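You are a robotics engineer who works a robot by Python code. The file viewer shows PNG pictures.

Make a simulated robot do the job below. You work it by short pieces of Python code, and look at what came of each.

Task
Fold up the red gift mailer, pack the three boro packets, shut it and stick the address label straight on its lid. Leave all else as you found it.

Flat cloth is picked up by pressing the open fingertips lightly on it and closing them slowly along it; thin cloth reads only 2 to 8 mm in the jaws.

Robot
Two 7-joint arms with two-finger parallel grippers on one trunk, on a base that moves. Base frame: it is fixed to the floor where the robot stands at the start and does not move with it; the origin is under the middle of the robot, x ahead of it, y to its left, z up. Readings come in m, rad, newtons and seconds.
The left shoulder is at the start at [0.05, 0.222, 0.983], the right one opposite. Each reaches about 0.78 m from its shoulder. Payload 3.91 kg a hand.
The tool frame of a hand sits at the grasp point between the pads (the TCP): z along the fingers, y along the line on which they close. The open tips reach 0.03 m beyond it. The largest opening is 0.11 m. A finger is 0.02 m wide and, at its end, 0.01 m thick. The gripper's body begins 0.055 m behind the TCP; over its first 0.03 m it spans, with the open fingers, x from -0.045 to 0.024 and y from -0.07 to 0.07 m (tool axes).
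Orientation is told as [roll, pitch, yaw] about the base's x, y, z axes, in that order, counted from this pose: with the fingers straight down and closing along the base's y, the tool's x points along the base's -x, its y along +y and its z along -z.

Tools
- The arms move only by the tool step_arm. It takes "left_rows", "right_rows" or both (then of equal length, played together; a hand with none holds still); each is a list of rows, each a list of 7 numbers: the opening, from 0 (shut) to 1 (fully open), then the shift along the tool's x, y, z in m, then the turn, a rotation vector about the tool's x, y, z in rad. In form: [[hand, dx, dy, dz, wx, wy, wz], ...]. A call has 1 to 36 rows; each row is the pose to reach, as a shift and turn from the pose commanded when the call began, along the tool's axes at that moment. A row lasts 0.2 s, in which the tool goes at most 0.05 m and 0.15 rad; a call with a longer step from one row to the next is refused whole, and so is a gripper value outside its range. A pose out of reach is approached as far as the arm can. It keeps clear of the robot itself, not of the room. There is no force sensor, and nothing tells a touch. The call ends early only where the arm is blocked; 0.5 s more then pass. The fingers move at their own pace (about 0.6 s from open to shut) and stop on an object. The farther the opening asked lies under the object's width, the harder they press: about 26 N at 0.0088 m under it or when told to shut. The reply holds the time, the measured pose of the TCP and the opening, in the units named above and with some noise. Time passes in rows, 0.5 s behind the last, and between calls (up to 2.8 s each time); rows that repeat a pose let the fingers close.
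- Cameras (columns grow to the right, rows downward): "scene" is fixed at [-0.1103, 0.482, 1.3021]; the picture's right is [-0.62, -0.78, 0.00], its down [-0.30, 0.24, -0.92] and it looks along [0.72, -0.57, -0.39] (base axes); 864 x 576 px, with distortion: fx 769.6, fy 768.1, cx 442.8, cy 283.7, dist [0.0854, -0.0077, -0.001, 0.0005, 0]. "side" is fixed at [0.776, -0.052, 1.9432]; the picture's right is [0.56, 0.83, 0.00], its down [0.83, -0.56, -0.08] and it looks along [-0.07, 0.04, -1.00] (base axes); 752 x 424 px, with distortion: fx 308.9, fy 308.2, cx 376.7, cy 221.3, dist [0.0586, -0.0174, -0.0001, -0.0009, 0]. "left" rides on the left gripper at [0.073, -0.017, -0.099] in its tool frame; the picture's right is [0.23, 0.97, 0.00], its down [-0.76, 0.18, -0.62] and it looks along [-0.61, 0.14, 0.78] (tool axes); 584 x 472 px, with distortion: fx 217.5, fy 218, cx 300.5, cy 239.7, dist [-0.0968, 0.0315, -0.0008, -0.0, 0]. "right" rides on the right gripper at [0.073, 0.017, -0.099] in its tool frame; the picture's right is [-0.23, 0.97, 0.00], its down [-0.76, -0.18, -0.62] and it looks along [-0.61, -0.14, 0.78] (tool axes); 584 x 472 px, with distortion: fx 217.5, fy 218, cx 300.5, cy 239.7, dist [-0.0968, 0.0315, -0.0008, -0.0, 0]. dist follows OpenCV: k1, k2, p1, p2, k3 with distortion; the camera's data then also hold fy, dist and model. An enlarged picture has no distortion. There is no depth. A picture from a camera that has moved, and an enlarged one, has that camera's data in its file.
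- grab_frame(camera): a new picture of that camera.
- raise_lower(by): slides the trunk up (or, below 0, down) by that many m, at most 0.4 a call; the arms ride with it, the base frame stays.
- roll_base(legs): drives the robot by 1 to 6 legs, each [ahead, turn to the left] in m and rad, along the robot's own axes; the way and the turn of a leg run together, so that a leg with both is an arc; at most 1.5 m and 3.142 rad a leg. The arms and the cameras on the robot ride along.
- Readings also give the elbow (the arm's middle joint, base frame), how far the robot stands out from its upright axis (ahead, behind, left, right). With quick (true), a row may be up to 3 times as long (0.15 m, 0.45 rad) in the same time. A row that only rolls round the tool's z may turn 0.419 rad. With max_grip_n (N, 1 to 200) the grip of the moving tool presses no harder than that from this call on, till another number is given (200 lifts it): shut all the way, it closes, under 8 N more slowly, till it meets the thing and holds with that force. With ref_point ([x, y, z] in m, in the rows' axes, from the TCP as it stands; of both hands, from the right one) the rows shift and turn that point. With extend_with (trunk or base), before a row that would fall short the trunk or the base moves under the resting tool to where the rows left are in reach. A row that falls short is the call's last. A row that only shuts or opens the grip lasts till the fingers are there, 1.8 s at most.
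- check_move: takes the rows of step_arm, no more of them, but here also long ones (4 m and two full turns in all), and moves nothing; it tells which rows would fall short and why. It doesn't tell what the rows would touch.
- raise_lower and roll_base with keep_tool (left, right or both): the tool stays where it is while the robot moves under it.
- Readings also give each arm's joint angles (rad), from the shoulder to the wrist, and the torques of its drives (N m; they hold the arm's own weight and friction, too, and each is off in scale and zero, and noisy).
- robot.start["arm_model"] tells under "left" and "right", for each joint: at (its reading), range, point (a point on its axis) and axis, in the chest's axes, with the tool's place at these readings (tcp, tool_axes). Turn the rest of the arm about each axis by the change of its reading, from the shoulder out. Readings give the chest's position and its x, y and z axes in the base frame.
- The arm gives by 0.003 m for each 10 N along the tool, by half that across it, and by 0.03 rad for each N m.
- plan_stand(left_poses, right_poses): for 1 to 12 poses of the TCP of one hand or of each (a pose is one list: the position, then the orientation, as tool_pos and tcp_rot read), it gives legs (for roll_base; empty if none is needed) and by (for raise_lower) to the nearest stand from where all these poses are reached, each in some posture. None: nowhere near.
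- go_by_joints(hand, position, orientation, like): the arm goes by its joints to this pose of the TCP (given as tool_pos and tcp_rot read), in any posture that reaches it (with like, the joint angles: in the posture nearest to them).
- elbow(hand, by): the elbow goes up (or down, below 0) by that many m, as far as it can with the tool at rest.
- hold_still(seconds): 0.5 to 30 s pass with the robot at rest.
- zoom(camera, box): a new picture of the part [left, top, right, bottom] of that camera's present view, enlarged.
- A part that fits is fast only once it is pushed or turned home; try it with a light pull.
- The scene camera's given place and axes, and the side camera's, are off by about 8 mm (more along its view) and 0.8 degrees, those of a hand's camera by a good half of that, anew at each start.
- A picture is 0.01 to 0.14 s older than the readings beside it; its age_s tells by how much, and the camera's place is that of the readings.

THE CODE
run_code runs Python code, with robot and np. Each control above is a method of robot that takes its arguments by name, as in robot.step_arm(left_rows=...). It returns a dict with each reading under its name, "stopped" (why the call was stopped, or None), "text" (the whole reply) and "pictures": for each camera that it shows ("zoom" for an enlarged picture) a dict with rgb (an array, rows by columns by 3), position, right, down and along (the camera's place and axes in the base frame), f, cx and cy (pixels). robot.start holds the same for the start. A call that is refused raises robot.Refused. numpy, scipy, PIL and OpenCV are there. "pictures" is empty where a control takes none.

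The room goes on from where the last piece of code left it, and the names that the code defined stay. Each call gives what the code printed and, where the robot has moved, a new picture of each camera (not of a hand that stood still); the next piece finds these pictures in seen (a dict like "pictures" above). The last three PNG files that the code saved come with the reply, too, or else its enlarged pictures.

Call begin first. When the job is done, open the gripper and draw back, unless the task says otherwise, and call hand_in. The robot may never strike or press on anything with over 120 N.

Request:
begin()

```text
The code runs in /workdir/runs/start0.
time: 0.0
left_tool_pos: [0.3348, 0.4247, 0.9802]
left_tcp_rot: [0.0, 0.0, 0.0]
left_width: 0.1097
left_joint angles: [0.068, 1.988, 0.232, 1.799, 2.053, -1.749, 0.307]
left_joint torques: [5.45, 9.12, 5.41, -1.71, -0.04, 0.0, -0.05]
left_elbow: [0.0595, 0.4914, 1.1099]
right_tool_pos: [0.3311, -0.2303, 0.9918]
right_tcp_rot: [0.0, 0.001, -0.001]
right_width: 0.1102
right_joint angles: [1.92, 0.99, -1.253, 2.026, -1.093, 2.011, -1.965]
right_joint torques: [7.45, -1.21, 4.16, -2.86, 0.04, 0.02, -0.02]
right_elbow: [0.2151, -0.4609, 1.051]
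trunk travel left (down, up): [-0.225, 0.257]
robot x, y, heading: [-0.0017, -0.0027, -0.006]
stands out: [0.38, 0.293, 0.56, 0.528]
chest position: [0.001, 0.001, 0.9832]
chest axes: [[1.0, 0.0, 0.0], [0.0, 1.0, 0.0], [0.0, 0.0, 1.0]]
at 0 s; pictures: scene, right, left, side
```

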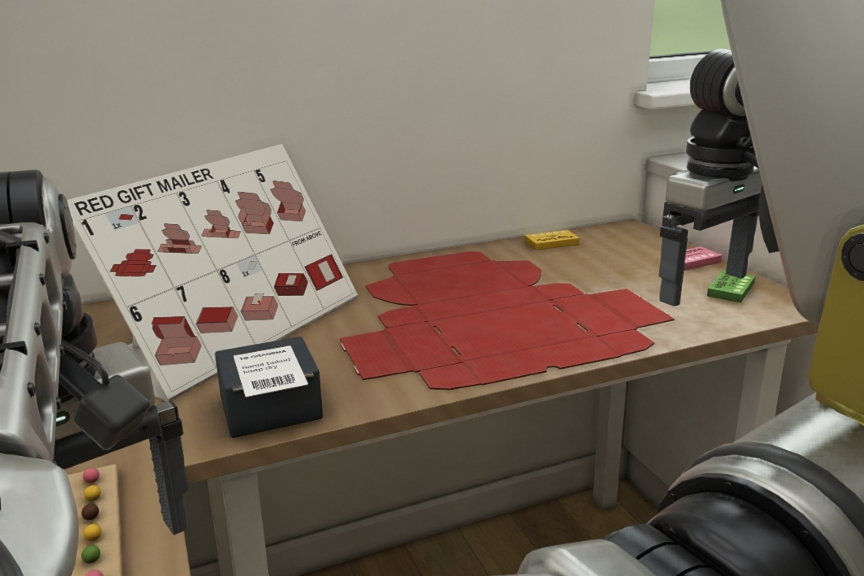

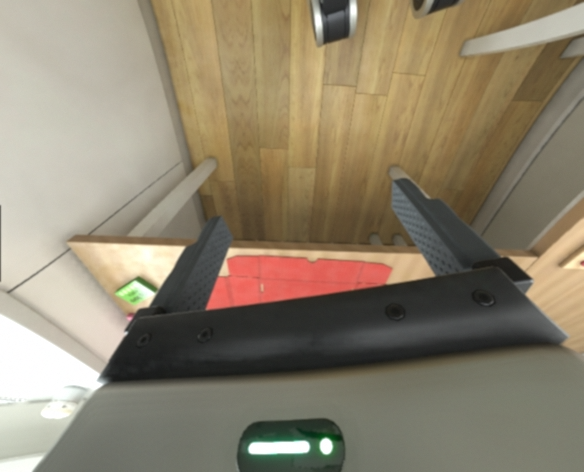

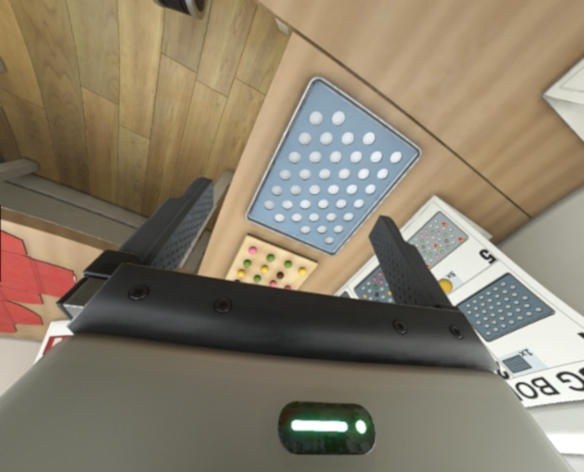

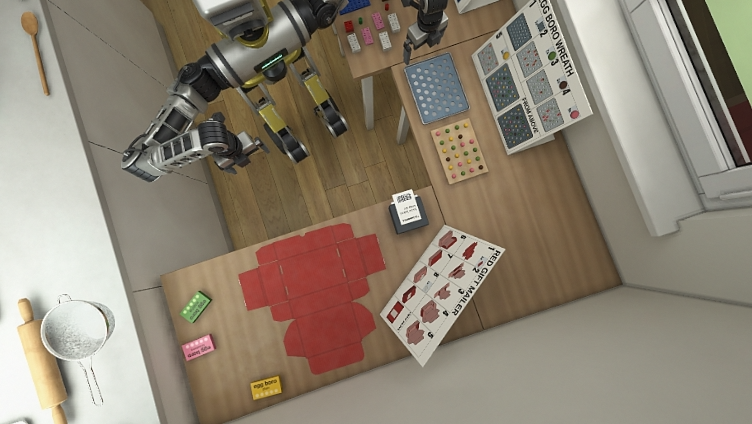

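```python
from PIL import Image
import json
def save(p,name):
    Image.fromarray(p['rgb']).save(name)
r=robot.zoom(camera='scene',box=[60,130,370,410]); save(r['pictures']['zoom'],'z1.png'); print(r['pictures']['zoom']['rgb'].shape)
r=robot.zoom(camera='scene',box=[330,230,690,410]); save(r['pictures']['zoom'],'z2.png')
r=robot.zoom(camera='side',box=[220,205,400,385]); save(r['pictures']['zoom'],'z3.png')
print({k:v for k,v in r['pictures']['zoom'].items() if k!='rgb'})
print(robot.start.keys())
print(robot.start['arm_model'])
print(robot.start['text'])
```

```text
(576, 864, 3)
{'position': array([ 0.776 , -0.052 ,  1.9432]), 'right': array([0.5596, 0.8288, 0.    ]), 'down': array([ 0.8261, -0.5578, -0.0803]), 'along': array([-0.0665,  0.0449, -0.9968]), 'f': 729.8, 'cx': 530.8, 'cy': 38.5, 'age_s': 0.061}
dict_keys(['stopped', 'text', 'time', 'left_tool_pos', 'left_tcp_rot', 'left_width', 'left_joint angles', 'left_joint torques', 'left_elbow', 'right_tool_pos', 'right_tcp_rot', 'right_width', 'right_joint angles', 'right_joint torques', 'right_elbow', 'trunk travel left (down, up)', 'robot x, y, heading', 'stands out', 'chest position', 'chest axes', 'pictures', 'arm_model'])
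{'left': {'at': [0.06807, 1.98723, 0.23248, 1.79943, 2.05268, -1.74934, 0.30753], 'range': [[-1.15192, 2.96706], [-0.40143, 2.56563], [-2.56563, 2.56563], [0.03491, 2.51327], [-2.86234, 2.86234], [-2.00713, 2.00713], [-3.00197, 3.00197]], 'point': [[0.05, 0.1578, 0.0], [0.05, 0.2222, 0.0], [0.0475, 0.3039, 0.036], [0.0609, 0.4926, 0.1256], [0.1512, 0.4825, 0.1511], [0.3349, 0.4241, 0.1859], [0.3348, 0.4241, 0.1309]], 'axis': [[0.0, -1.0, 0.0], [0.9977, 0.0, 0.068], [0.0275, -0.9146, -0.4035], [0.2903, 0.3936, -0.8723], [-0.9379, 0.2981, -0.1777], [-0.303, -0.953, 0.0005], [0.0001, 0.0005, 1.0]], 'slides': [False, False, False, False, False, False, False], 'tcp': [0.3348, 0.424, -0.0041], 'tool_axes': [[-1.0, 0.0002, 0.0001], [0.0002, 1.0, -0.0005], [-0.0001, -0.0005, -1.0]]}, 'right': {'at': [1.91986, 0.9896, -1.25297, 2.02598, -1.0917, 2.00992, -1.96472], 'range': [[-1.15192, 2.96706], [-0.40143, 2.56563], [-2.56563, 2.56563], [0.03491, 2.51327], [-2.86234, 2.86234], [-2.00713, 2.00713], [-3.00197, 3.00197]], 'point': [[0.05, -0.1578, 0.0], [0.05, -0.2222, 0.0], [0.0961, -0.2969, 0.0168], [0.2163, -0.4605, 0.0672], [0.2632, -0.3939, 0.1147], [0.3312, -0.2303, 0.198], [0.3312, -0.2303, 0.143]], 'axis': [[0.0, -1.0, 0.0], [0.3421, 0.0, -0.9397], [0.5159, -0.8358, 0.1878], [-0.5704, -0.1716, 0.8032], [0.3473, 0.8358, 0.4252], [-0.9235, 0.3837, 0.0], [0.0, 0.0, -1.0]], 'slides': [False, False, False, False, False, False, False], 'tcp': [0.3312, -0.2303, 0.008], 'tool_axes': [[-1.0, -0.0001, 0.0], [-0.0001, 1.0, 0.0], [0.0, 0.0, -1.0]]}}
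time: 0.0
left_tool_pos: [0.3348, 0.4247, 0.9802]
left_tcp_rot: [0.0, 0.0, 0.0]
left_width: 0.1097
left_joint angles: [0.068, 1.988, 0.232, 1.799, 2.053, -1.749, 0.307]
left_joint torques: [5.45, 9.12, 5.41, -1.71, -0.04, 0.0, -0.05]
left_elbow: [0.0595, 0.4914, 1.1099]
right_tool_pos: [0.3311, -0.2303, 0.9918]
right_tcp_rot: [0.0, 0.001, -0.001]
right_width: 0.1102
right_joint angles: [1.92, 0.99, -1.253, 2.026, -1.093, 2.011, -1.965]
right_joint torques: [7.45, -1.21, 4.16, -2.86, 0.04, 0.02, -0.02]
right_elbow: [0.2151, -0.4609, 1.051]
trunk travel left (down, up): [-0.225, 0.257]
robot x, y, heading: [-0.0017, -0.0027, -0.006]
stands out: [0.38, 0.293, 0.56, 0.528]
chest position: [0.001, 0.001, 0.9832]
chest axes: [[1.0, 0.0, 0.0], [0.0, 1.0, 0.0], [0.0, 0.0, 1.0]]
at 0 s; pictures: z1.png, z2.png, z3.png
```

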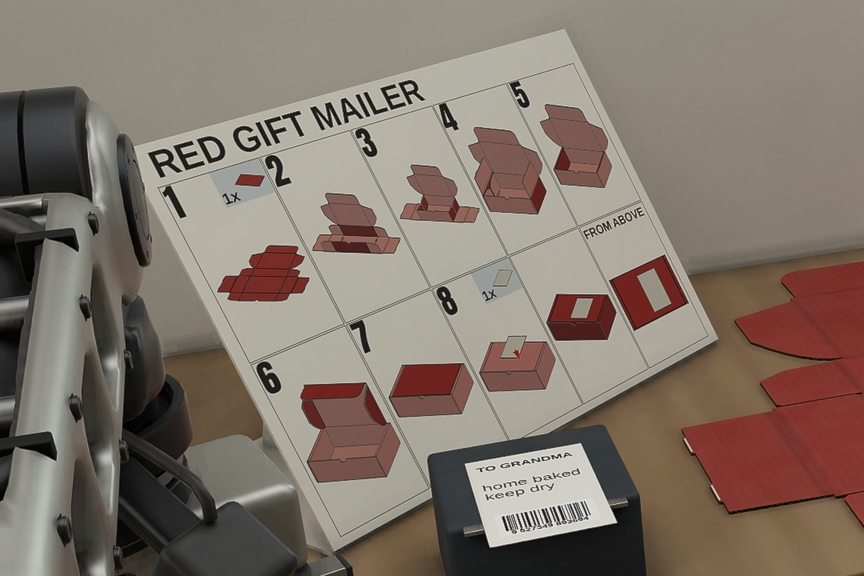

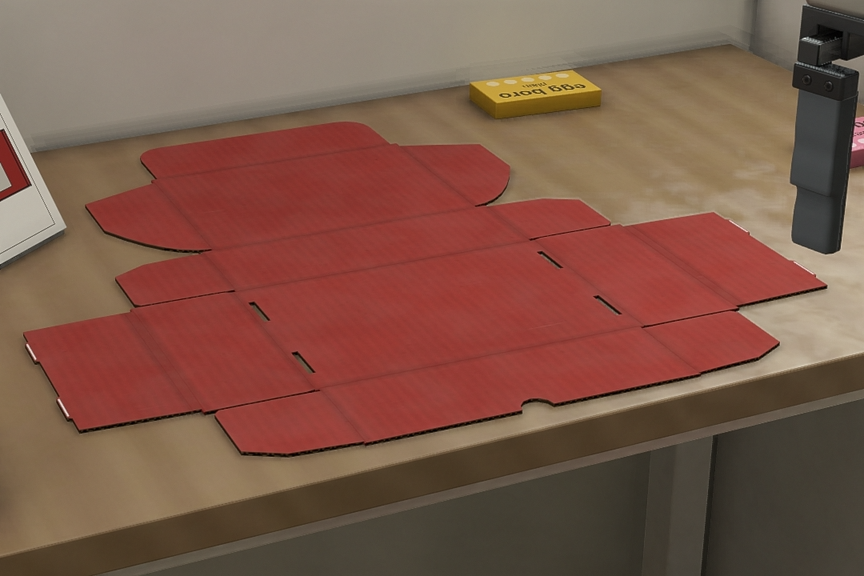

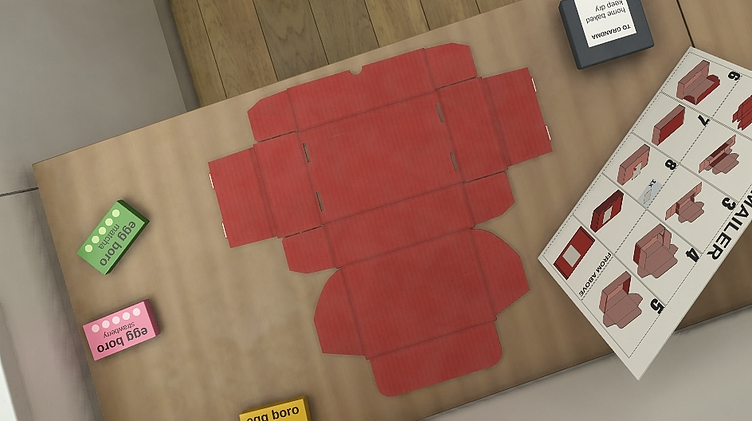

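```python
r=robot.zoom(camera='scene',box=[125,190,245,290]); save(r['pictures']['zoom'],'z1.png')
r=robot.zoom(camera='scene',box=[215,160,325,250]); save(r['pictures']['zoom'],'z2.png')
r=robot.zoom(camera='scene',box=[145,280,265,380]); save(r['pictures']['zoom'],'z3.png')
```

```text
at 0 s; pictures: z1.png, z2.png, z3.png
```

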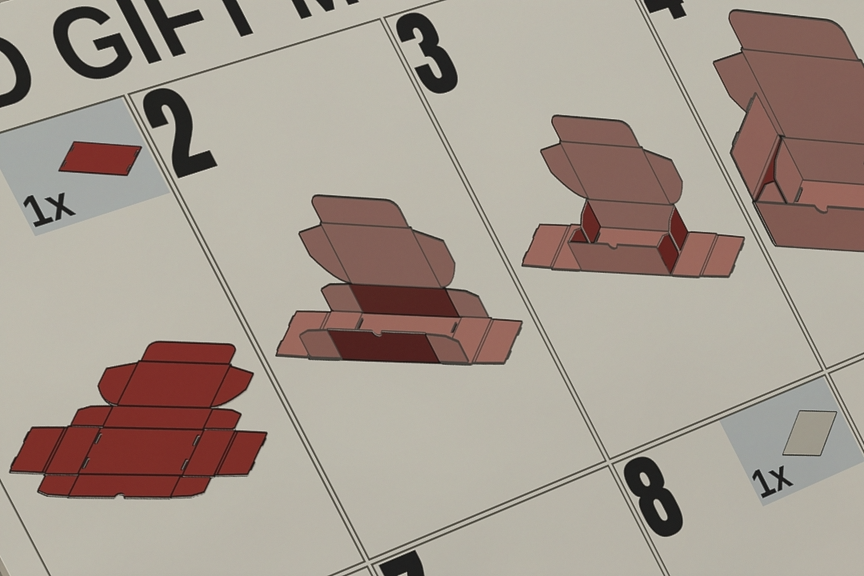

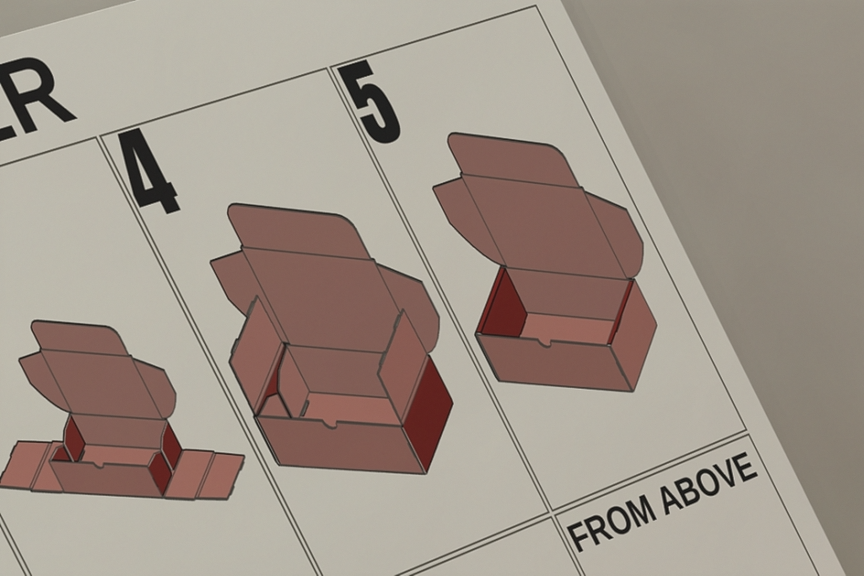

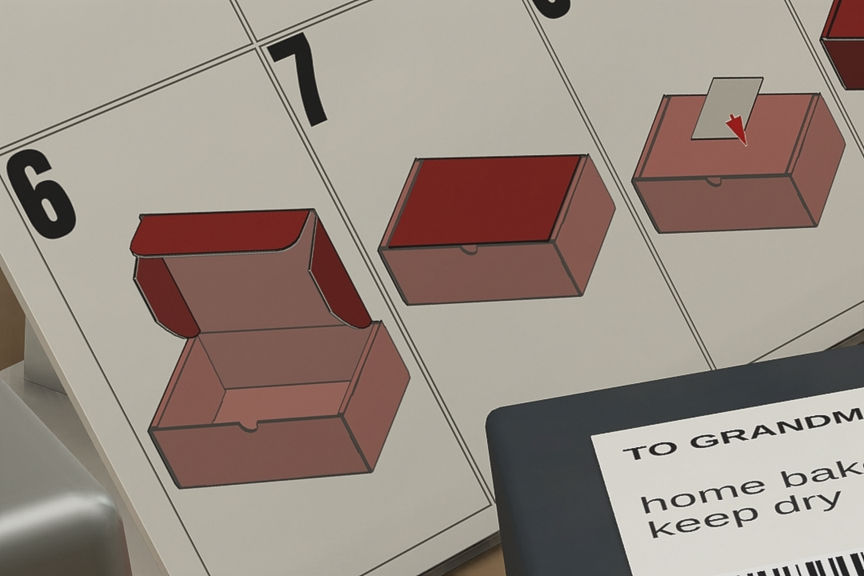

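```python
r=robot.zoom(camera='scene',box=[235,235,355,330]); save(r['pictures']['zoom'],'z1.png')
r=robot.zoom(camera='scene',box=[200,325,350,445]); save(r['pictures']['zoom'],'z2.png')
r=robot.zoom(camera='side',box=[370,215,510,375]); save(r['pictures']['zoom'],'z3.png')
```

```text
at 0 s; pictures: z1.png, z2.png, z3.png
```

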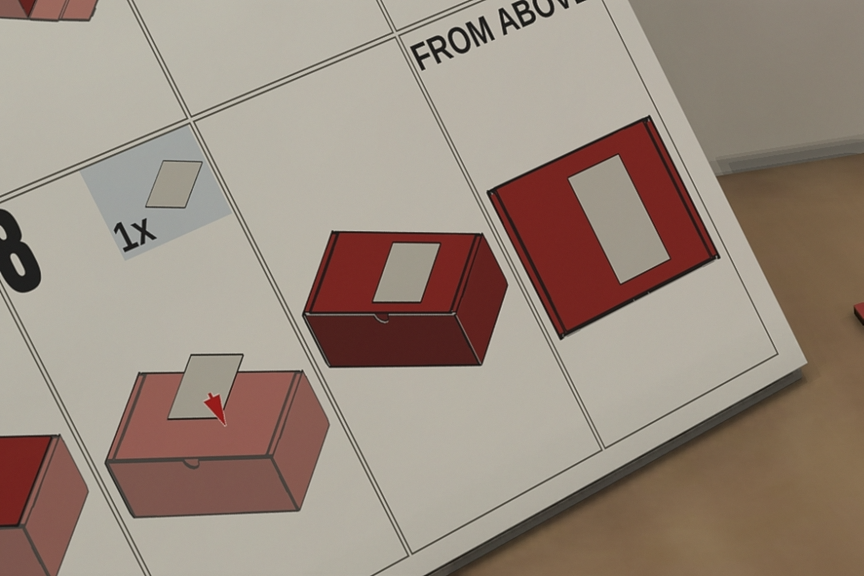

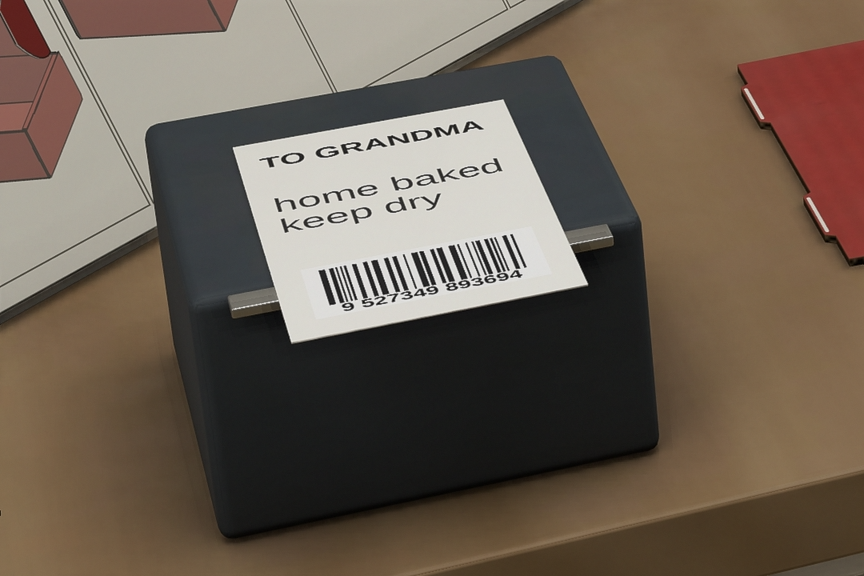

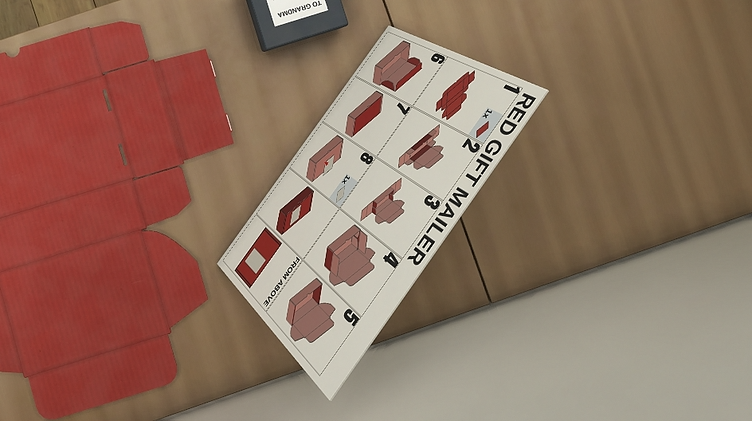

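```python
import cv2
def ray(p,u,v):
    f=p['f']; fy=p.get('fy',f)
    if 'dist' in p and p['dist'] is not None:
        K=np.array([[f,0,p['cx']],[0,fy,p['cy']],[0,0,1.]])
        x,y=cv2.undistortPoints(np.array([[[u,v]]],float),K,np.array(p['dist'],float))[0,0]
    else:
        x=(u-p['cx'])/f; y=(v-p['cy'])/fy
    d=np.array(p['along'])+x*np.array(p['right'])+y*np.array(p['down'])
    return np.array(p['position'],float),d/np.linalg.norm(d)
def onz(p,u,v,z):
    o,d=ray(p,u,v); return o+d*(z-o[2])/d[2]
def proj(p,P):
    P=np.atleast_2d(np.array(P,float))-np.array(p['position'])
    x=P@np.array(p['right']);y=P@np.array(p['down']);z=P@np.array(p['along'])
    x=x/z;y=y/z
    if 'dist' in p and p['dist'] is not None:
        k1,k2,p1,p2,k3=p['dist']; r2=x*x+y*y
        g=1+k1*r2+k2*r2*r2+k3*r2**3
        x,y=x*g+2*p1*x*y+p2*(r2+2*x*x), y*g+p1*(r2+2*y*y)+2*p2*x*y
    return np.c_[p['f']*x+p['cx'],p.get('fy',p['f'])*y+p['cy']]
def tri(*obs):
    A=np.zeros((3,3));b=np.zeros(3);rs=[]
    for p,u,v in obs:
        o,d=ray(p,u,v); M=np.eye(3)-np.outer(d,d); A+=M;b+=M@o; rs.append((o,d))
    P=np.linalg.solve(A,b)
    return P,[np.linalg.norm(np.cross(P-o,d)) for o,d in rs]
np.set_printoptions(precision=4,suppress=True,linewidth=160)
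def zoom(cam,box,name=None):
    p=robot.zoom(camera=cam,box=box)['pictures']['zoom']
    if name: save(p,name)
    return p
S0=robot.start['pictures']
print({k:v for k,v in S0['scene'].items() if k!='rgb'})
print({k:v for k,v in S0['left'].items() if k!='rgb'})
zA=zoom('side',[230,215,400,311],'z1.png')
zB=zoom('side',[230,285,400,381],'z2.png')
zC=zoom('scene',[330,230,690,410],'z3.png')
```

```text
{'position': array([-0.1103,  0.482 ,  1.3021]), 'right': array([-0.6206, -0.7842,  0.    ]), 'down': array([-0.3033,  0.24  , -0.9222]), 'along': array([ 0.7231, -0.5723, -0.3868]), 'f': 769.6, 'cx': 442.8, 'cy': 283.7, 'fy': 768.1, 'dist': array([ 0.0854, -0.0077, -0.001 ,  0.0005,  0.    ]), 'model': 'radial', 'age_s': 0.08}
{'position': array([0.2629, 0.4073, 1.078 ]), 'right': array([-0.2264,  0.974 ,  0.0006]), 'down': array([0.7628, 0.1769, 0.622 ]), 'along': array([ 0.6058,  0.1413, -0.783 ]), 'f': 217.5, 'cx': 300.5, 'cy': 239.7, 'fy': 218.0, 'dist': array([-0.0968,  0.0315, -0.0008, -0.    ,  0.    ]), 'model': 'radial', 'age_s': 0.032}
at 0 s; pictures: z1.png, z2.png, z3.png
```

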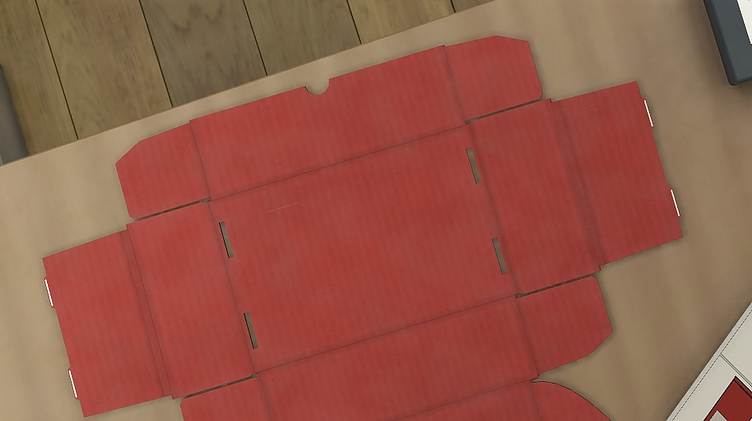

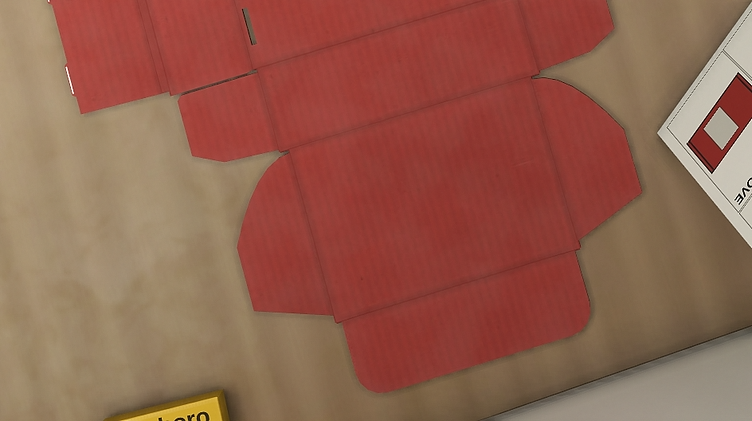

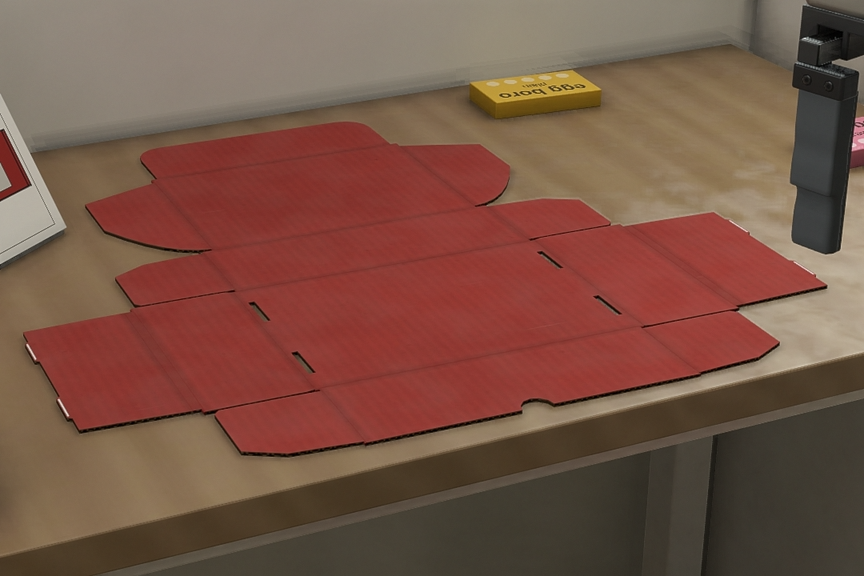

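```python
for n,a,c in [('Ln',(639,82),(79,429)),('Lf',(682,237),(24,333)),('Rn',(43,258),(826,285)),('Rf',(84,416),(713,212)),('notchL',(330,80),(522,404)),('notchR',(305,87),(553,401))]:
    print(n,tri((zA,*a),(zC,*c)))
for n,a,c in [('lidL',(641,195),(85,205)),('lidR',(254,311),(480,145))]:
    print(n,tri((zB,*a),(zC,*c)))
```

```text
Ln (array([ 0.7319, -0.0311,  0.742 ]), [np.float64(0.0040842427418361716), np.float64(0.004084242741835989)])
Lf (array([ 0.8663, -0.0753,  0.7395]), [np.float64(0.0032863897761451866), np.float64(0.003286389776144997)])
Rn (array([ 0.5693, -0.5459,  0.7466]), [np.float64(0.0014262640412331783), np.float64(0.001426264041233188)])
Rf (array([ 0.7039, -0.5889,  0.7454]), [np.float64(0.0015547762693752267), np.float64(0.0015547762693754108)])
notchL (array([ 0.5788, -0.2543,  0.7486]), [np.float64(0.002651370238709891), np.float64(0.0026513702387098927)])
notchR (array([ 0.5718, -0.2756,  0.7465]), [np.float64(0.0017680949159374873), np.float64(0.0017680949159375112)])
lidL (array([ 1.0312, -0.2314,  0.7368]), [np.float64(0.0029067939013406713), np.float64(0.0029067939013407373)])
lidR (array([ 0.9259, -0.5577,  0.7404]), [np.float64(0.002453946060187128), np.float64(0.002453946060187416)])
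at 0 s; pictures: none, as the robot has not moved
```

```python
ZT=0.742
ptsA=dict(Ln=(639,82),Lf=(682,237),Rn=(43,258),Rf=(84,416),bFL=(467,123),bFR=(208,200),bBL=(516,296),bBR=(257,375),
 fwL=(445,46),fwR=(190,121),earFL1=(495,36),earFL2=(528,41),earFL3=(543,97),earFR1=(141,139),earFR2=(116,163),earFR3=(132,219),
 sL1=(550,100),sL2=(596,271),sL3=(558,101),sL4=(603,265),sR1=(127,224),sR2=(173,398),sR3=(122,231),sR4=(166,394),
 slotL1a=(468,149),slotL1b=(477,184),slotL2a=(494,238),slotL2b=(503,273),slotR1a=(222,222),slotR1b=(231,257),slotR2a=(246,313),slotR2b=(255,348),tabL1=(645,100),tabL1b=(652,126),tabR1=(46,280),tabR1b=(53,306))
ptsB=dict(bwL=(534,77),bwR=(284,152),lidL=(579,248),lidR=(336,321),flL1=(641,195),flL2=(626,131),flR1=(254,311),flR2=(237,245),tuckL=(572,337),tuckR=(385,392),earBR1=(178,97),earBR2=(193,156),earBR3=(225,162))
W={k:onz(zA,*v,ZT) for k,v in ptsA.items()}; W.update({k:onz(zB,*v,ZT) for k,v in ptsB.items()})
c0=(W['bFL']+W['bFR']+W['bBL']+W['bBR'])/4
ey=(W['Ln']+W['Lf']-W['Rn']-W['Rf']); ey/=np.linalg.norm(ey); ex=np.cross(ey,[0,0,1])
print(c0,np.degrees(np.arctan2(ex[1],ex[0])))
for k,v in W.items(): print(k,np.round([(v-c0)@ex*1000,(v-c0)@ey*1000],1))
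def topmap(p,c,ex,ey,half,z,n=900):
    g=np.linspace(half,-half,n); A,B=np.meshgrid(g,g,indexing='ij')
    P=np.array([c[0],c[1],z])+A[...,None]*ex+B[...,None]*ey
    uv=proj(p,P.reshape(-1,3)).reshape(n,n,2).astype(np.float32)
    return cv2.remap(p['rgb'],uv[...,0],uv[...,1],cv2.INTER_CUBIC)
Image.fromarray(topmap(S0['side'],c0,ex,ey,1.0,ZT,1000)).save('m.png')
```

```text
[ 0.7188 -0.3101  0.742 ] -17.545630462531513
Ln [-70.7 274. ]
Lf [ 70.4 271.6]
Rn [ -71.  -270.5]
Rf [  70.7 -270.3]
bFL [-79.1 118. ]
bFR [ -78.7 -118.8]
bBL [ 78.2 117.8]
bBR [  79.5 -117.1]
fwL [-150.1  118. ]
fwR [-150.2 -116.1]
earFL1 [-146.1  163. ]
earFL2 [-133.5  189.8]
earFL3 [-82.  188.8]
earFR1 [-147.1 -161.6]
earFR2 [-133.  -188.1]
earFR3 [ -81.6 -187.1]
sL1 [-77.7 194. ]
sL2 [ 77.3 191. ]
sL3 [-74.9 200.5]
sL4 [ 74.1 198.3]
sR1 [ -78.7 -192.4]
sR2 [  77.8 -192.2]
sR3 [ -74.  -198.2]
sR4 [  72.8 -197.2]
slotL1a [-56.8 112.6]
slotL1b [-25.  111.8]
slotL2a [ 24.5 113.2]
slotL2b [ 55.9 112.4]
slotR1a [ -56.7 -112. ]
slotR1b [ -25.1 -112.3]
slotR2a [  25.4 -112.4]
slotR2b [  56.7 -112.7]
tabL1 [-53.9 274.6]
tabL1b [-30.2 274. ]
tabR1 [ -51.7 -272.7]
tabR1b [ -28.3 -272.5]
bwL [152.1 112.2]
bwR [ 152.  -111.3]
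lidL [300.9 109.2]
lidR [ 300.3 -105.9]
flL1 [273.6 172.5]
flL2 [218.4 175.4]
flR1 [ 272.5 -170.6]
flR2 [ 215.6 -170.3]
tuckL [369.9  82.9]
tuckR [368.2 -81.6]
earBR1 [  81.4 -186.6]
earBR2 [ 133.1 -187.1]
earBR3 [ 145.8 -162.1]
at 0 s; pictures: m.png
```

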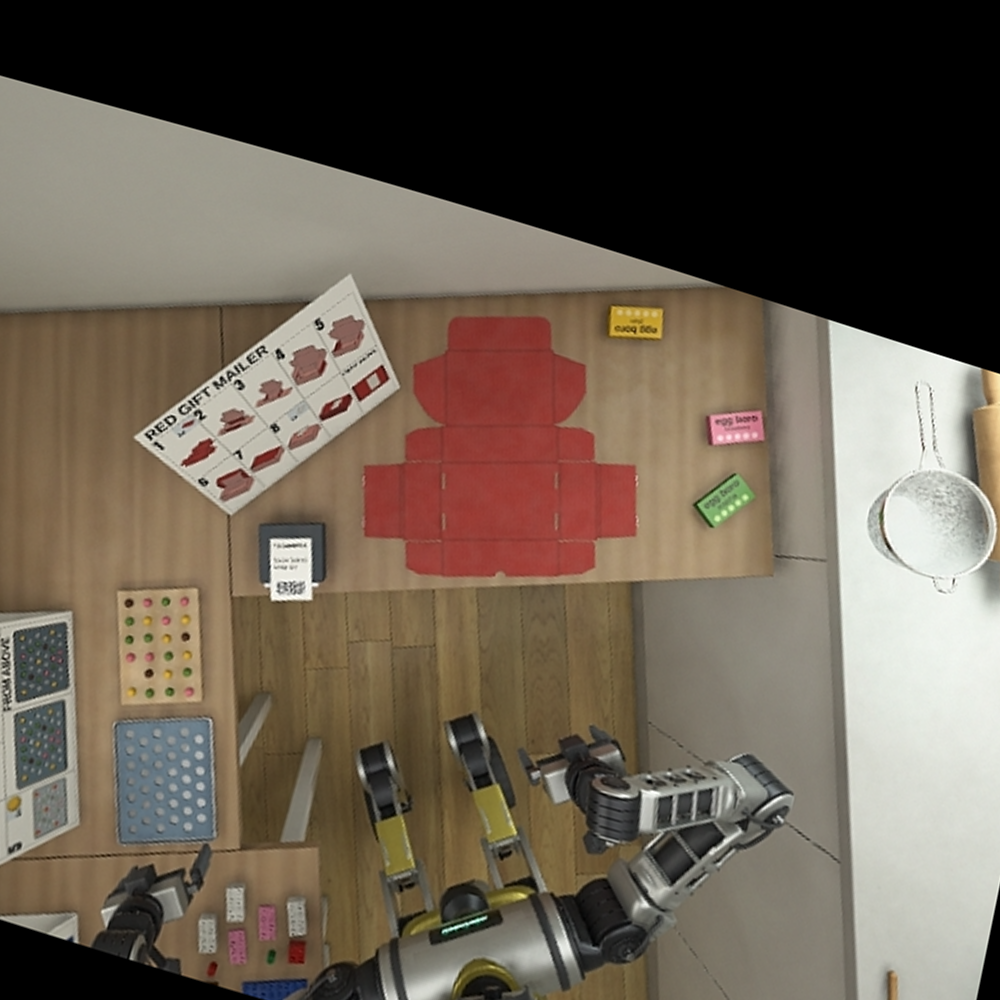

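```python
z1=zoom('scene',[330,310,474,406],'z1.png')
z2=zoom('scene',[550,270,694,366],'z2.png')
z3=zoom('scene',[355,235,499,331],'z3.png')
```

```text
at 0 s; pictures: z1.png, z2.png, z3.png
```

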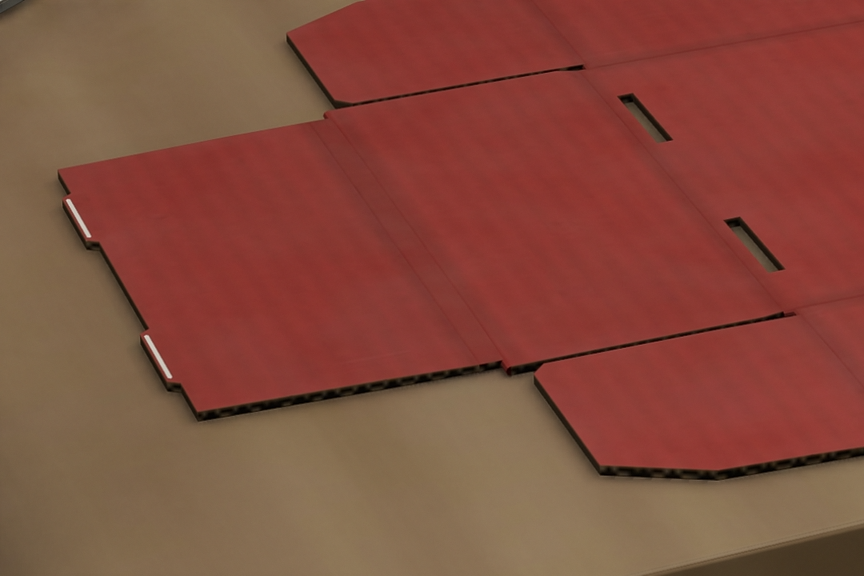

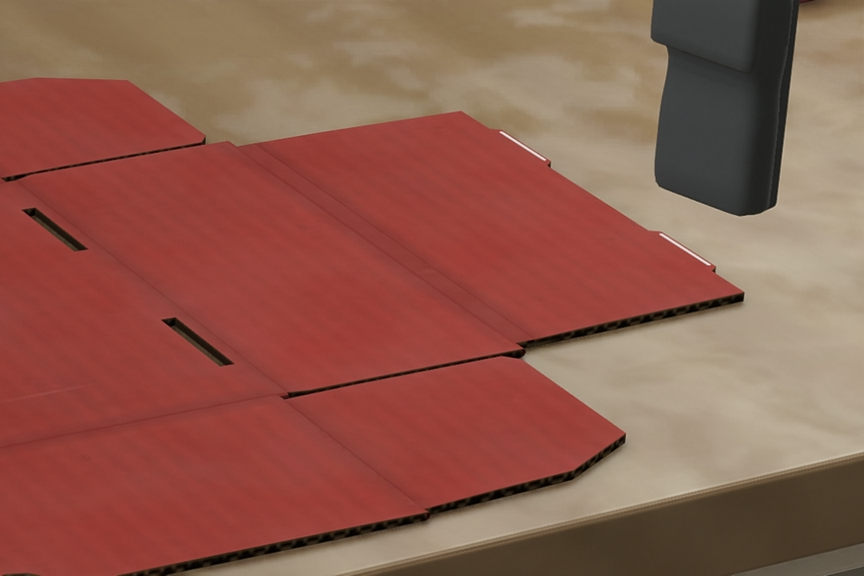

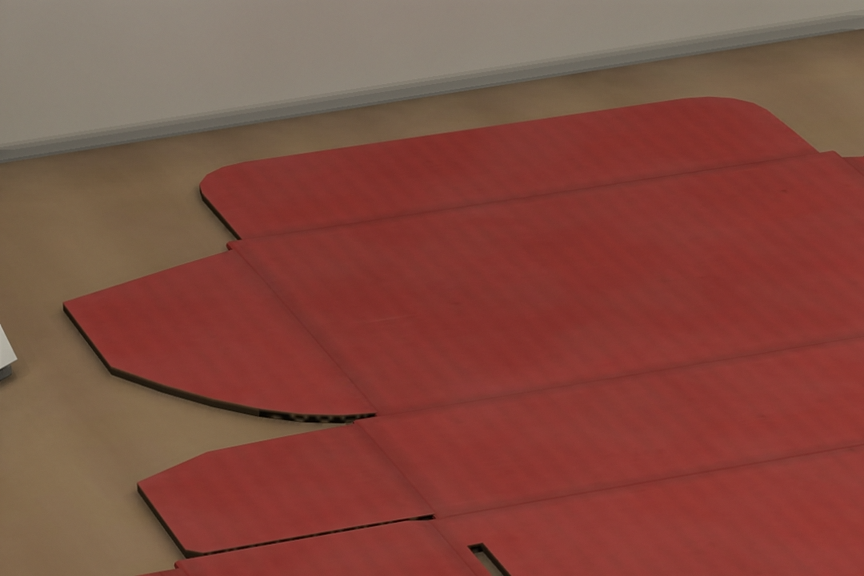

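```python
def toB(P): 
    P=np.array(P)-c0; return np.array([P@ex,P@ey,P[2]])
sc,sd=S0['scene'],S0['side']
for n,a,b in [('cardTL',(68,196),(506,249)),('cardTR',(283,144),(422,367)),('cardBR',(357,297),(380,314)),('cardBL',(168,399),(446,224)),
  ('dispFarL',(216,350),(428,223)),('dispFarR',(303,336),(397,235)),('labNearL',(246,398),(413,190)),('labNearR',(308,384),(393,196)),
  ('yellow',(552,236),(265,387)),('green',(732,283),(195,305)),('pink',(700,255),(198,348)),('tablecornerR',(815,322),(161,274))]:
    P,e=tri((sc,*a),(sd,*b)); print(n,P,toB(P),np.round(e,4))
z1=zoom('side',[110,0,400,200],'z1.png')
```

```text
cardTL [0.9955 0.2548 1.0082] [0.0935 0.622  0.2662] [0.009 0.009]
cardTR [ 1.1402 -0.1414  0.9987] [0.3509 0.2879 0.2567] [0.0027 0.0027]
cardBR [ 0.9946 -0.1888  0.7376] [ 0.2264  0.1989 -0.0044] [0.0037 0.0037]
cardBL [0.852  0.2115 0.744 ] [-0.0302  0.5375  0.002 ] [0.0081 0.0081]
dispFarL [0.8096 0.1479 0.8156] [-0.0515  0.4641  0.0736] [0.0031 0.0031]
dispFarR [0.7829 0.0306 0.8102] [-0.0416  0.3442  0.0682] [0.0021 0.0021]
labNearL [0.6767 0.1702 0.8119] [-0.1849  0.4453  0.0699] [0.0057 0.0057]
labNearR [0.6543 0.097  0.8145] [-0.1842  0.3688  0.0725] [0.0047 0.0047]
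yellow [ 0.9703 -0.6708  0.7574] [ 0.3485 -0.2681  0.0154] [0.0005 0.0005]
green [ 0.5796 -0.7258  0.7617] [-0.0074 -0.4383  0.0197] [0.0006 0.0006]
pink [ 0.7106 -0.8065  0.755 ] [ 0.1419 -0.4758  0.013 ] [0.0096 0.0096]
tablecornerR [ 0.4242 -0.7632  0.7407] [-0.1443 -0.5208 -0.0013] [0.0202 0.0202]
at 0 s; pictures: z1.png
```

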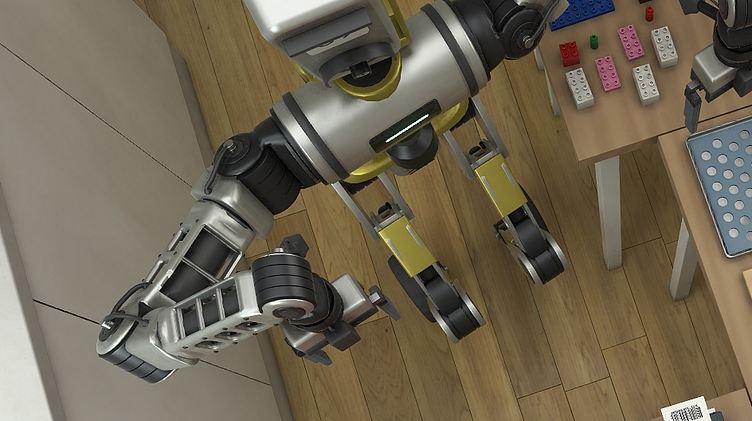

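```python
from scipy.spatial.transform import Rotation as Rot, Slerp
R0=np.diag([-1.,1,-1])
def rpy2R(r): return Rot.from_euler('xyz',r).as_matrix()@R0
def R2rpy(R): return Rot.from_matrix(R@R0.T).as_euler('xyz')
def Rx(a): return Rot.from_euler('x',a,degrees=True).as_matrix()
def Ry(a): return Rot.from_euler('y',a,degrees=True).as_matrix()
def Rz(a): return Rot.from_euler('z',a,degrees=True).as_matrix()
last=robot.start
cmd={}
grip={'left':1.0,'right':1.0}
def meas(h,r=None):
    r=r or last
    return np.array(r[h+'_tool_pos'],float),rpy2R(r[h+'_tcp_rot'])
def sync(hs=('left','right')):
    for h in hs: cmd[h]=meas(h)
sync()
def interp(a,b,t):
    rv=Rot.from_matrix(a[1].T@b[1]).as_rotvec()
    return (a[0]+(b[0]-a[0])*t, a[1]@Rot.from_rotvec(rv*t).as_matrix())
def pdist(a,b): return np.linalg.norm(a[0]-b[0]),np.linalg.norm(Rot.from_matrix(a[1].T@b[1]).as_rotvec())
def torow(base,p,g):
    return [float(g)]+[float(x) for x in base[1].T@(p[0]-base[0])]+[float(x) for x in Rot.from_matrix(base[1].T@p[1]).as_rotvec()]
def densify(paths,v,w):
    # paths: {hand:[(p,R,g),...]} of equal length
    hs=list(paths); n=len(paths[hs[0]]); out={h:[] for h in hs}; cur={h:cmd[h] for h in hs}
    for i in range(n):
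        k=1
        for h in hs:
            d,a=pdist(cur[h],paths[h][i]); k=max(k,int(np.ceil(d/v-1e-6)),int(np.ceil(a/w-1e-6)))
        for h in hs:
            t=paths[h][i]; g=t[2] if len(t)>2 and t[2] is not None else (out[h][-1][2] if out[h] else grip[h])
            for j in range(1,k+1):
                p,R=interp(cur[h],t,j/k); out[h].append((p,R,g))
            cur[h]=(t[0],t[1])
    return out
class Stop(Exception): pass
def run(paths,v=0.03,w=0.12,strict=True,**kw):
    global last
    D=densify(paths,v,w); hs=list(D); n=len(D[hs[0]]); i=0
    while i<n:
        j=min(n,i+36)
        # keep the turn within one call under pi
        for k in range(i,j):
            if any(pdist(cmd[h],D[h][k])[1]>2.6 for h in hs): j=k; break
        args={h+'_rows':[torow(cmd[h],D[h][k],D[h][k][2]) for k in range(i,j)] for h in hs}
        last=robot.step_arm(**args,**kw)
        for h in hs: cmd[h]=D[h][j-1][:2]; grip[h]=D[h][j-1][2]
        if last['stopped']:
            print('STOPPED:',last['stopped']); sync(hs)
            if strict: raise Stop(last['stopped'])
            return last
        i=j
    return last
def chk(paths,v=0.2,w=0.6):
    D=densify(paths,v,w)
    r=robot.check_move(**{h+'_rows':[torow(cmd[h],x,x[2]) for x in D[h]] for h in D})
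    return r['text']
def err(h):
    p,R=meas(h); return (p-cmd[h][0])*1000, Rot.from_matrix(R@cmd[h][1].T).as_rotvec()
r=run({'left':[(np.array([0.32,0.25,1.02]),R0)],'right':[(np.array([0.32,-0.23,1.02]),R0)]})
print(r['text']); print(err('left'),err('right'))
```

```text
time: 1.7
left_tool_pos: [0.3193, 0.2504, 1.0176]
left_tcp_rot: [0.002, 0.001, 0.0]
left_width: 0.1097
left_joint angles: [-0.133, 2.327, 0.62, 1.998, 2.414, -1.574, 0.726]
left_joint torques: [5.65, 4.21, 3.87, -3.1, -0.14, -0.02, -0.03]
left_elbow: [0.0947, 0.4313, 1.1894]
right_tool_pos: [0.323, -0.2298, 1.0193]
right_tcp_rot: [0.0, 0.001, -0.001]
right_width: 0.1102
right_joint angles: [2.087, 0.981, -1.353, 1.988, -1.0, 2.011, -1.97]
right_joint torques: [7.2, -1.49, 3.95, -3.37, -0.05, -0.04, 0.05]
right_elbow: [0.2064, -0.4569, 1.0735]
left joints allow a turn about the tool's z of: [4.014, -2.443]
right joints allow a turn about the tool's z of: [5.236, -0.873]
trunk travel left (down, up): [-0.225, 0.257]
robot x, y, heading: [-0.0017, -0.0027, -0.006]
stands out: [0.367, 0.293, 0.506, 0.524]
chest position: [-0.0006, -0.0011, 0.9832]
chest axes: [[1.0, 0.0, 0.0], [0.0, 1.0, -0.0002], [0.0, 0.0002, 1.0]]
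(array([-0.7,  0.4, -2.4]), array([ 0.002,  0.001, -0.   ])) (array([ 3. ,  0.2, -0.7]), array([ 0.   ,  0.001, -0.001]))
at 2 s; pictures: scene, right, left, side
```

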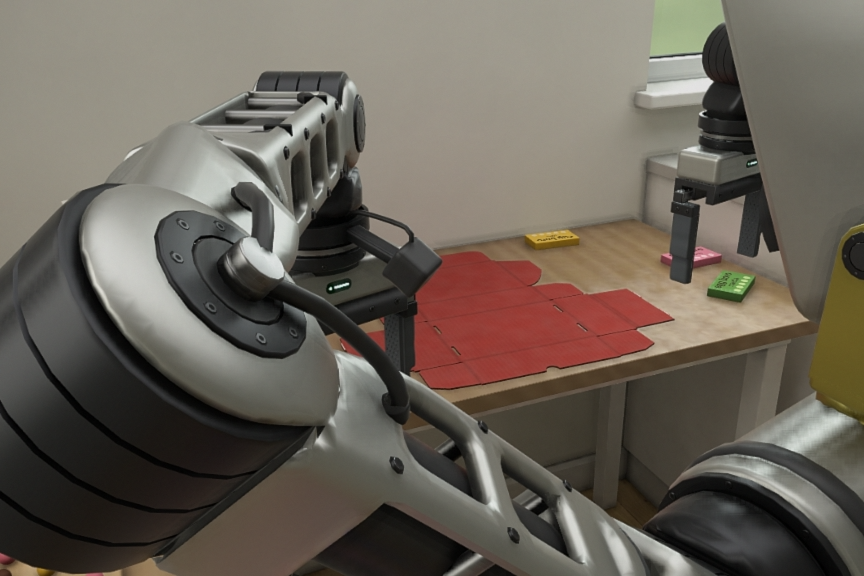

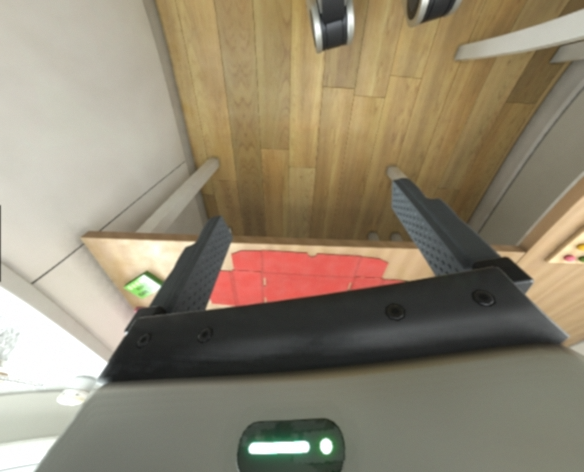

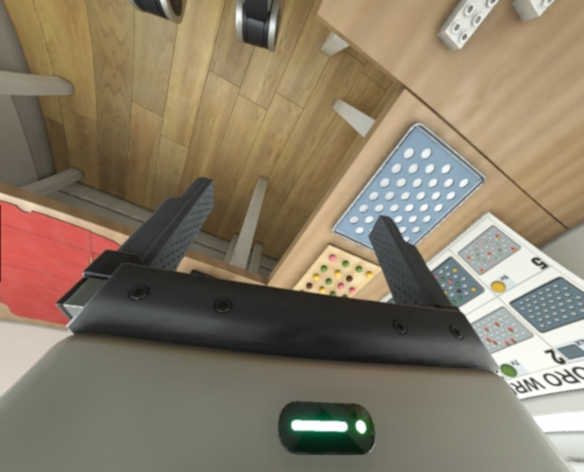

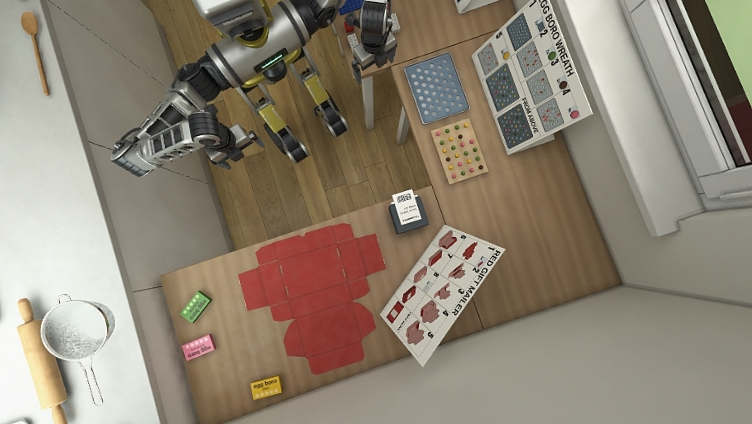

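```python
tgt=c0-0.47*ex
x,y,th=last['robot x, y, heading']
a=np.arctan2(tgt[1]-y,tgt[0]-x); d=np.hypot(tgt[1]-y,tgt[0]-x)
print(tgt,a,d)
last=robot.roll_base(legs=[[0,float(a-th)],[float(d),0],[0,float(np.radians(-16.5)-a)]])
print(last['text']); sync()
```

```text
[ 0.2707 -0.1685  0.742 ] -0.5466968856363229 0.3188340018325545
time: 6.5
left_tool_pos: [0.6564, -0.0294, 1.0186]
left_tcp_rot: [-0.001, 0.0, -0.309]
left_width: 0.1097
left_joint angles: [-0.133, 2.325, 0.618, 1.995, 2.414, -1.574, 0.723]
left_joint torques: [5.38, 4.73, 3.94, -3.46, -0.02, -0.01, -0.04]
left_elbow: [0.501, 0.2116, 1.193]
right_tool_pos: [0.5143, -0.4887, 1.0203]
right_tcp_rot: [0.0, 0.0, -0.306]
right_width: 0.1102
right_joint angles: [2.084, 0.981, -1.351, 1.984, -1.002, 2.014, -1.972]
right_joint torques: [7.67, -1.97, 4.32, -3.22, 0.02, 0.01, 0.05]
right_elbow: [0.3366, -0.6693, 1.078]
trunk travel left (down, up): [-0.226, 0.257]
robot x, y, heading: [0.2789, -0.1732, -0.304]
stands out: [0.367, 0.293, 0.506, 0.524]
chest position: [0.279, -0.1718, 0.983]
chest axes: [[0.953, -0.3031, 0.0], [0.3031, 0.953, -0.0002], [0.0001, 0.0002, 1.0]]
at 6 s; pictures: scene, right, left, side
```

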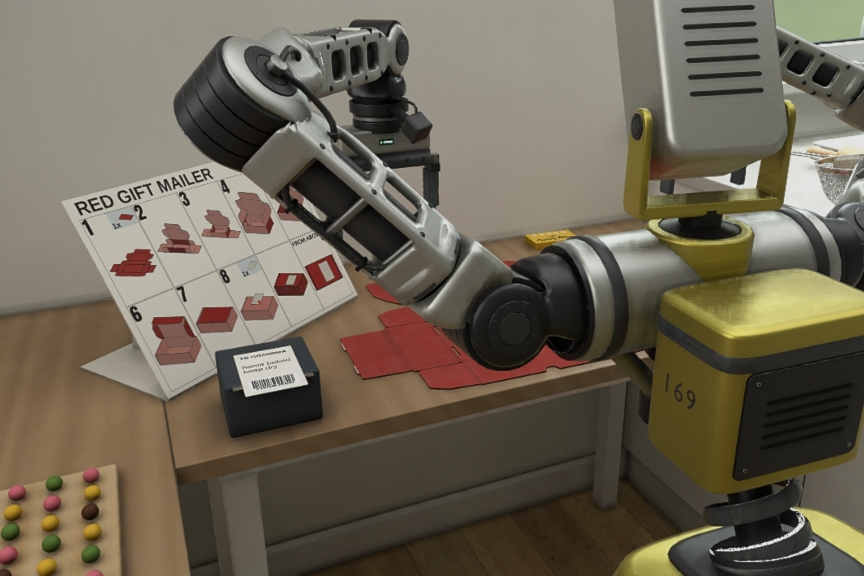

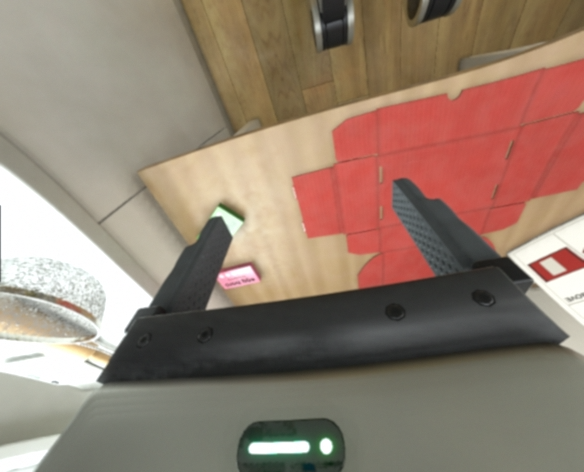

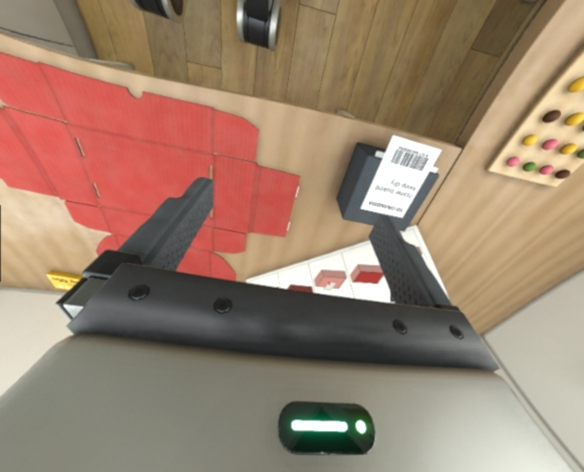

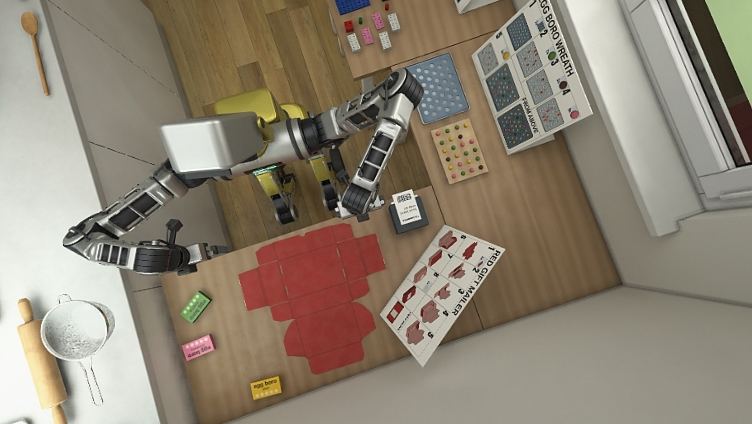

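```python
last=robot.raise_lower(by=0.12); sync(); print(last['text'])
AM=robot.start['arm_model']
def chest(r=None):
    r=r or last
    return np.array(r['chest position'],float),np.array(r['chest axes'],float)
def fkc(h,q,full=False):
    m=AM[h]; R=np.eye(3); t=np.zeros(3); pts=[]; axs=[]
    for i in range(7):
        a=np.array(m['axis'][i]); a=a/np.linalg.norm(a); p=np.array(m['point'][i])
        pts.append(R@p+t); axs.append(R@a)
        Ri=Rot.from_rotvec(a*(q[i]-m['at'][i])).as_matrix()
        t=R@(p-Ri@p)+t; R=R@Ri
    P=R@np.array(m['tcp'])+t; RR=R@np.array(m['tool_axes']).T
    return (P,RR,np.array(pts),np.array(axs)) if full else (P,RR)
def fk(h,q,full=False):
    c,A=chest(); A=A.T if False else A
    o=fkc(h,q,True)
    C=CH()
    if full: return c+C@o[0],C@o[1],c+o[2]@C.T,o[3]@C.T
    return c+C@o[0],C@o[1]
def CH(): return chest()[1].T
for h in ('left','right'):
    print(fk(h,last[h+'_joint angles'])[0],meas(h)[0])
print(chest())
```

```text
time: 8.5
left_tool_pos: [0.6573, -0.0286, 1.1367]
left_tcp_rot: [-0.001, 0.002, -0.308]
left_width: 0.1097
left_joint angles: [-0.134, 2.325, 0.616, 1.997, 2.414, -1.573, 0.723]
left_joint torques: [6.33, 5.0, 4.23, -3.34, 0.04, -0.11, -0.11]
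left_elbow: [0.5, 0.2095, 1.3139]
right_tool_pos: [0.5151, -0.4883, 1.1392]
right_tcp_rot: [0.0, 0.0, -0.307]
right_width: 0.1102
right_joint angles: [2.079, 0.981, -1.346, 1.986, -1.002, 2.016, -1.97]
right_joint torques: [8.09, -2.4, 4.37, -3.58, 0.07, 0.13, 0.05]
right_elbow: [0.3358, -0.6688, 1.1966]
trunk travel left (down, up): [-0.346, 0.137]
robot x, y, heading: [0.2789, -0.1732, -0.304]
stands out: [0.368, 0.293, 0.506, 0.525]
chest position: [0.2781, -0.1724, 1.1037]
chest axes: [[0.9531, -0.3027, -0.0001], [0.3027, 0.9531, 0.0], [0.0001, 0.0, 1.0]]
[ 0.6577 -0.03    1.1367] [ 0.6573 -0.0286  1.1367]
[ 0.5148 -0.4892  1.1395] [ 0.5151 -0.4883  1.1392]
(array([ 0.2781, -0.1724,  1.1037]), array([[ 0.9531, -0.3027, -0.0001],
       [ 0.3027,  0.9531,  0.    ],
       [ 0.0001,  0.    ,  1.    ]]))
at 9 s; pictures: scene, right, left, side
```

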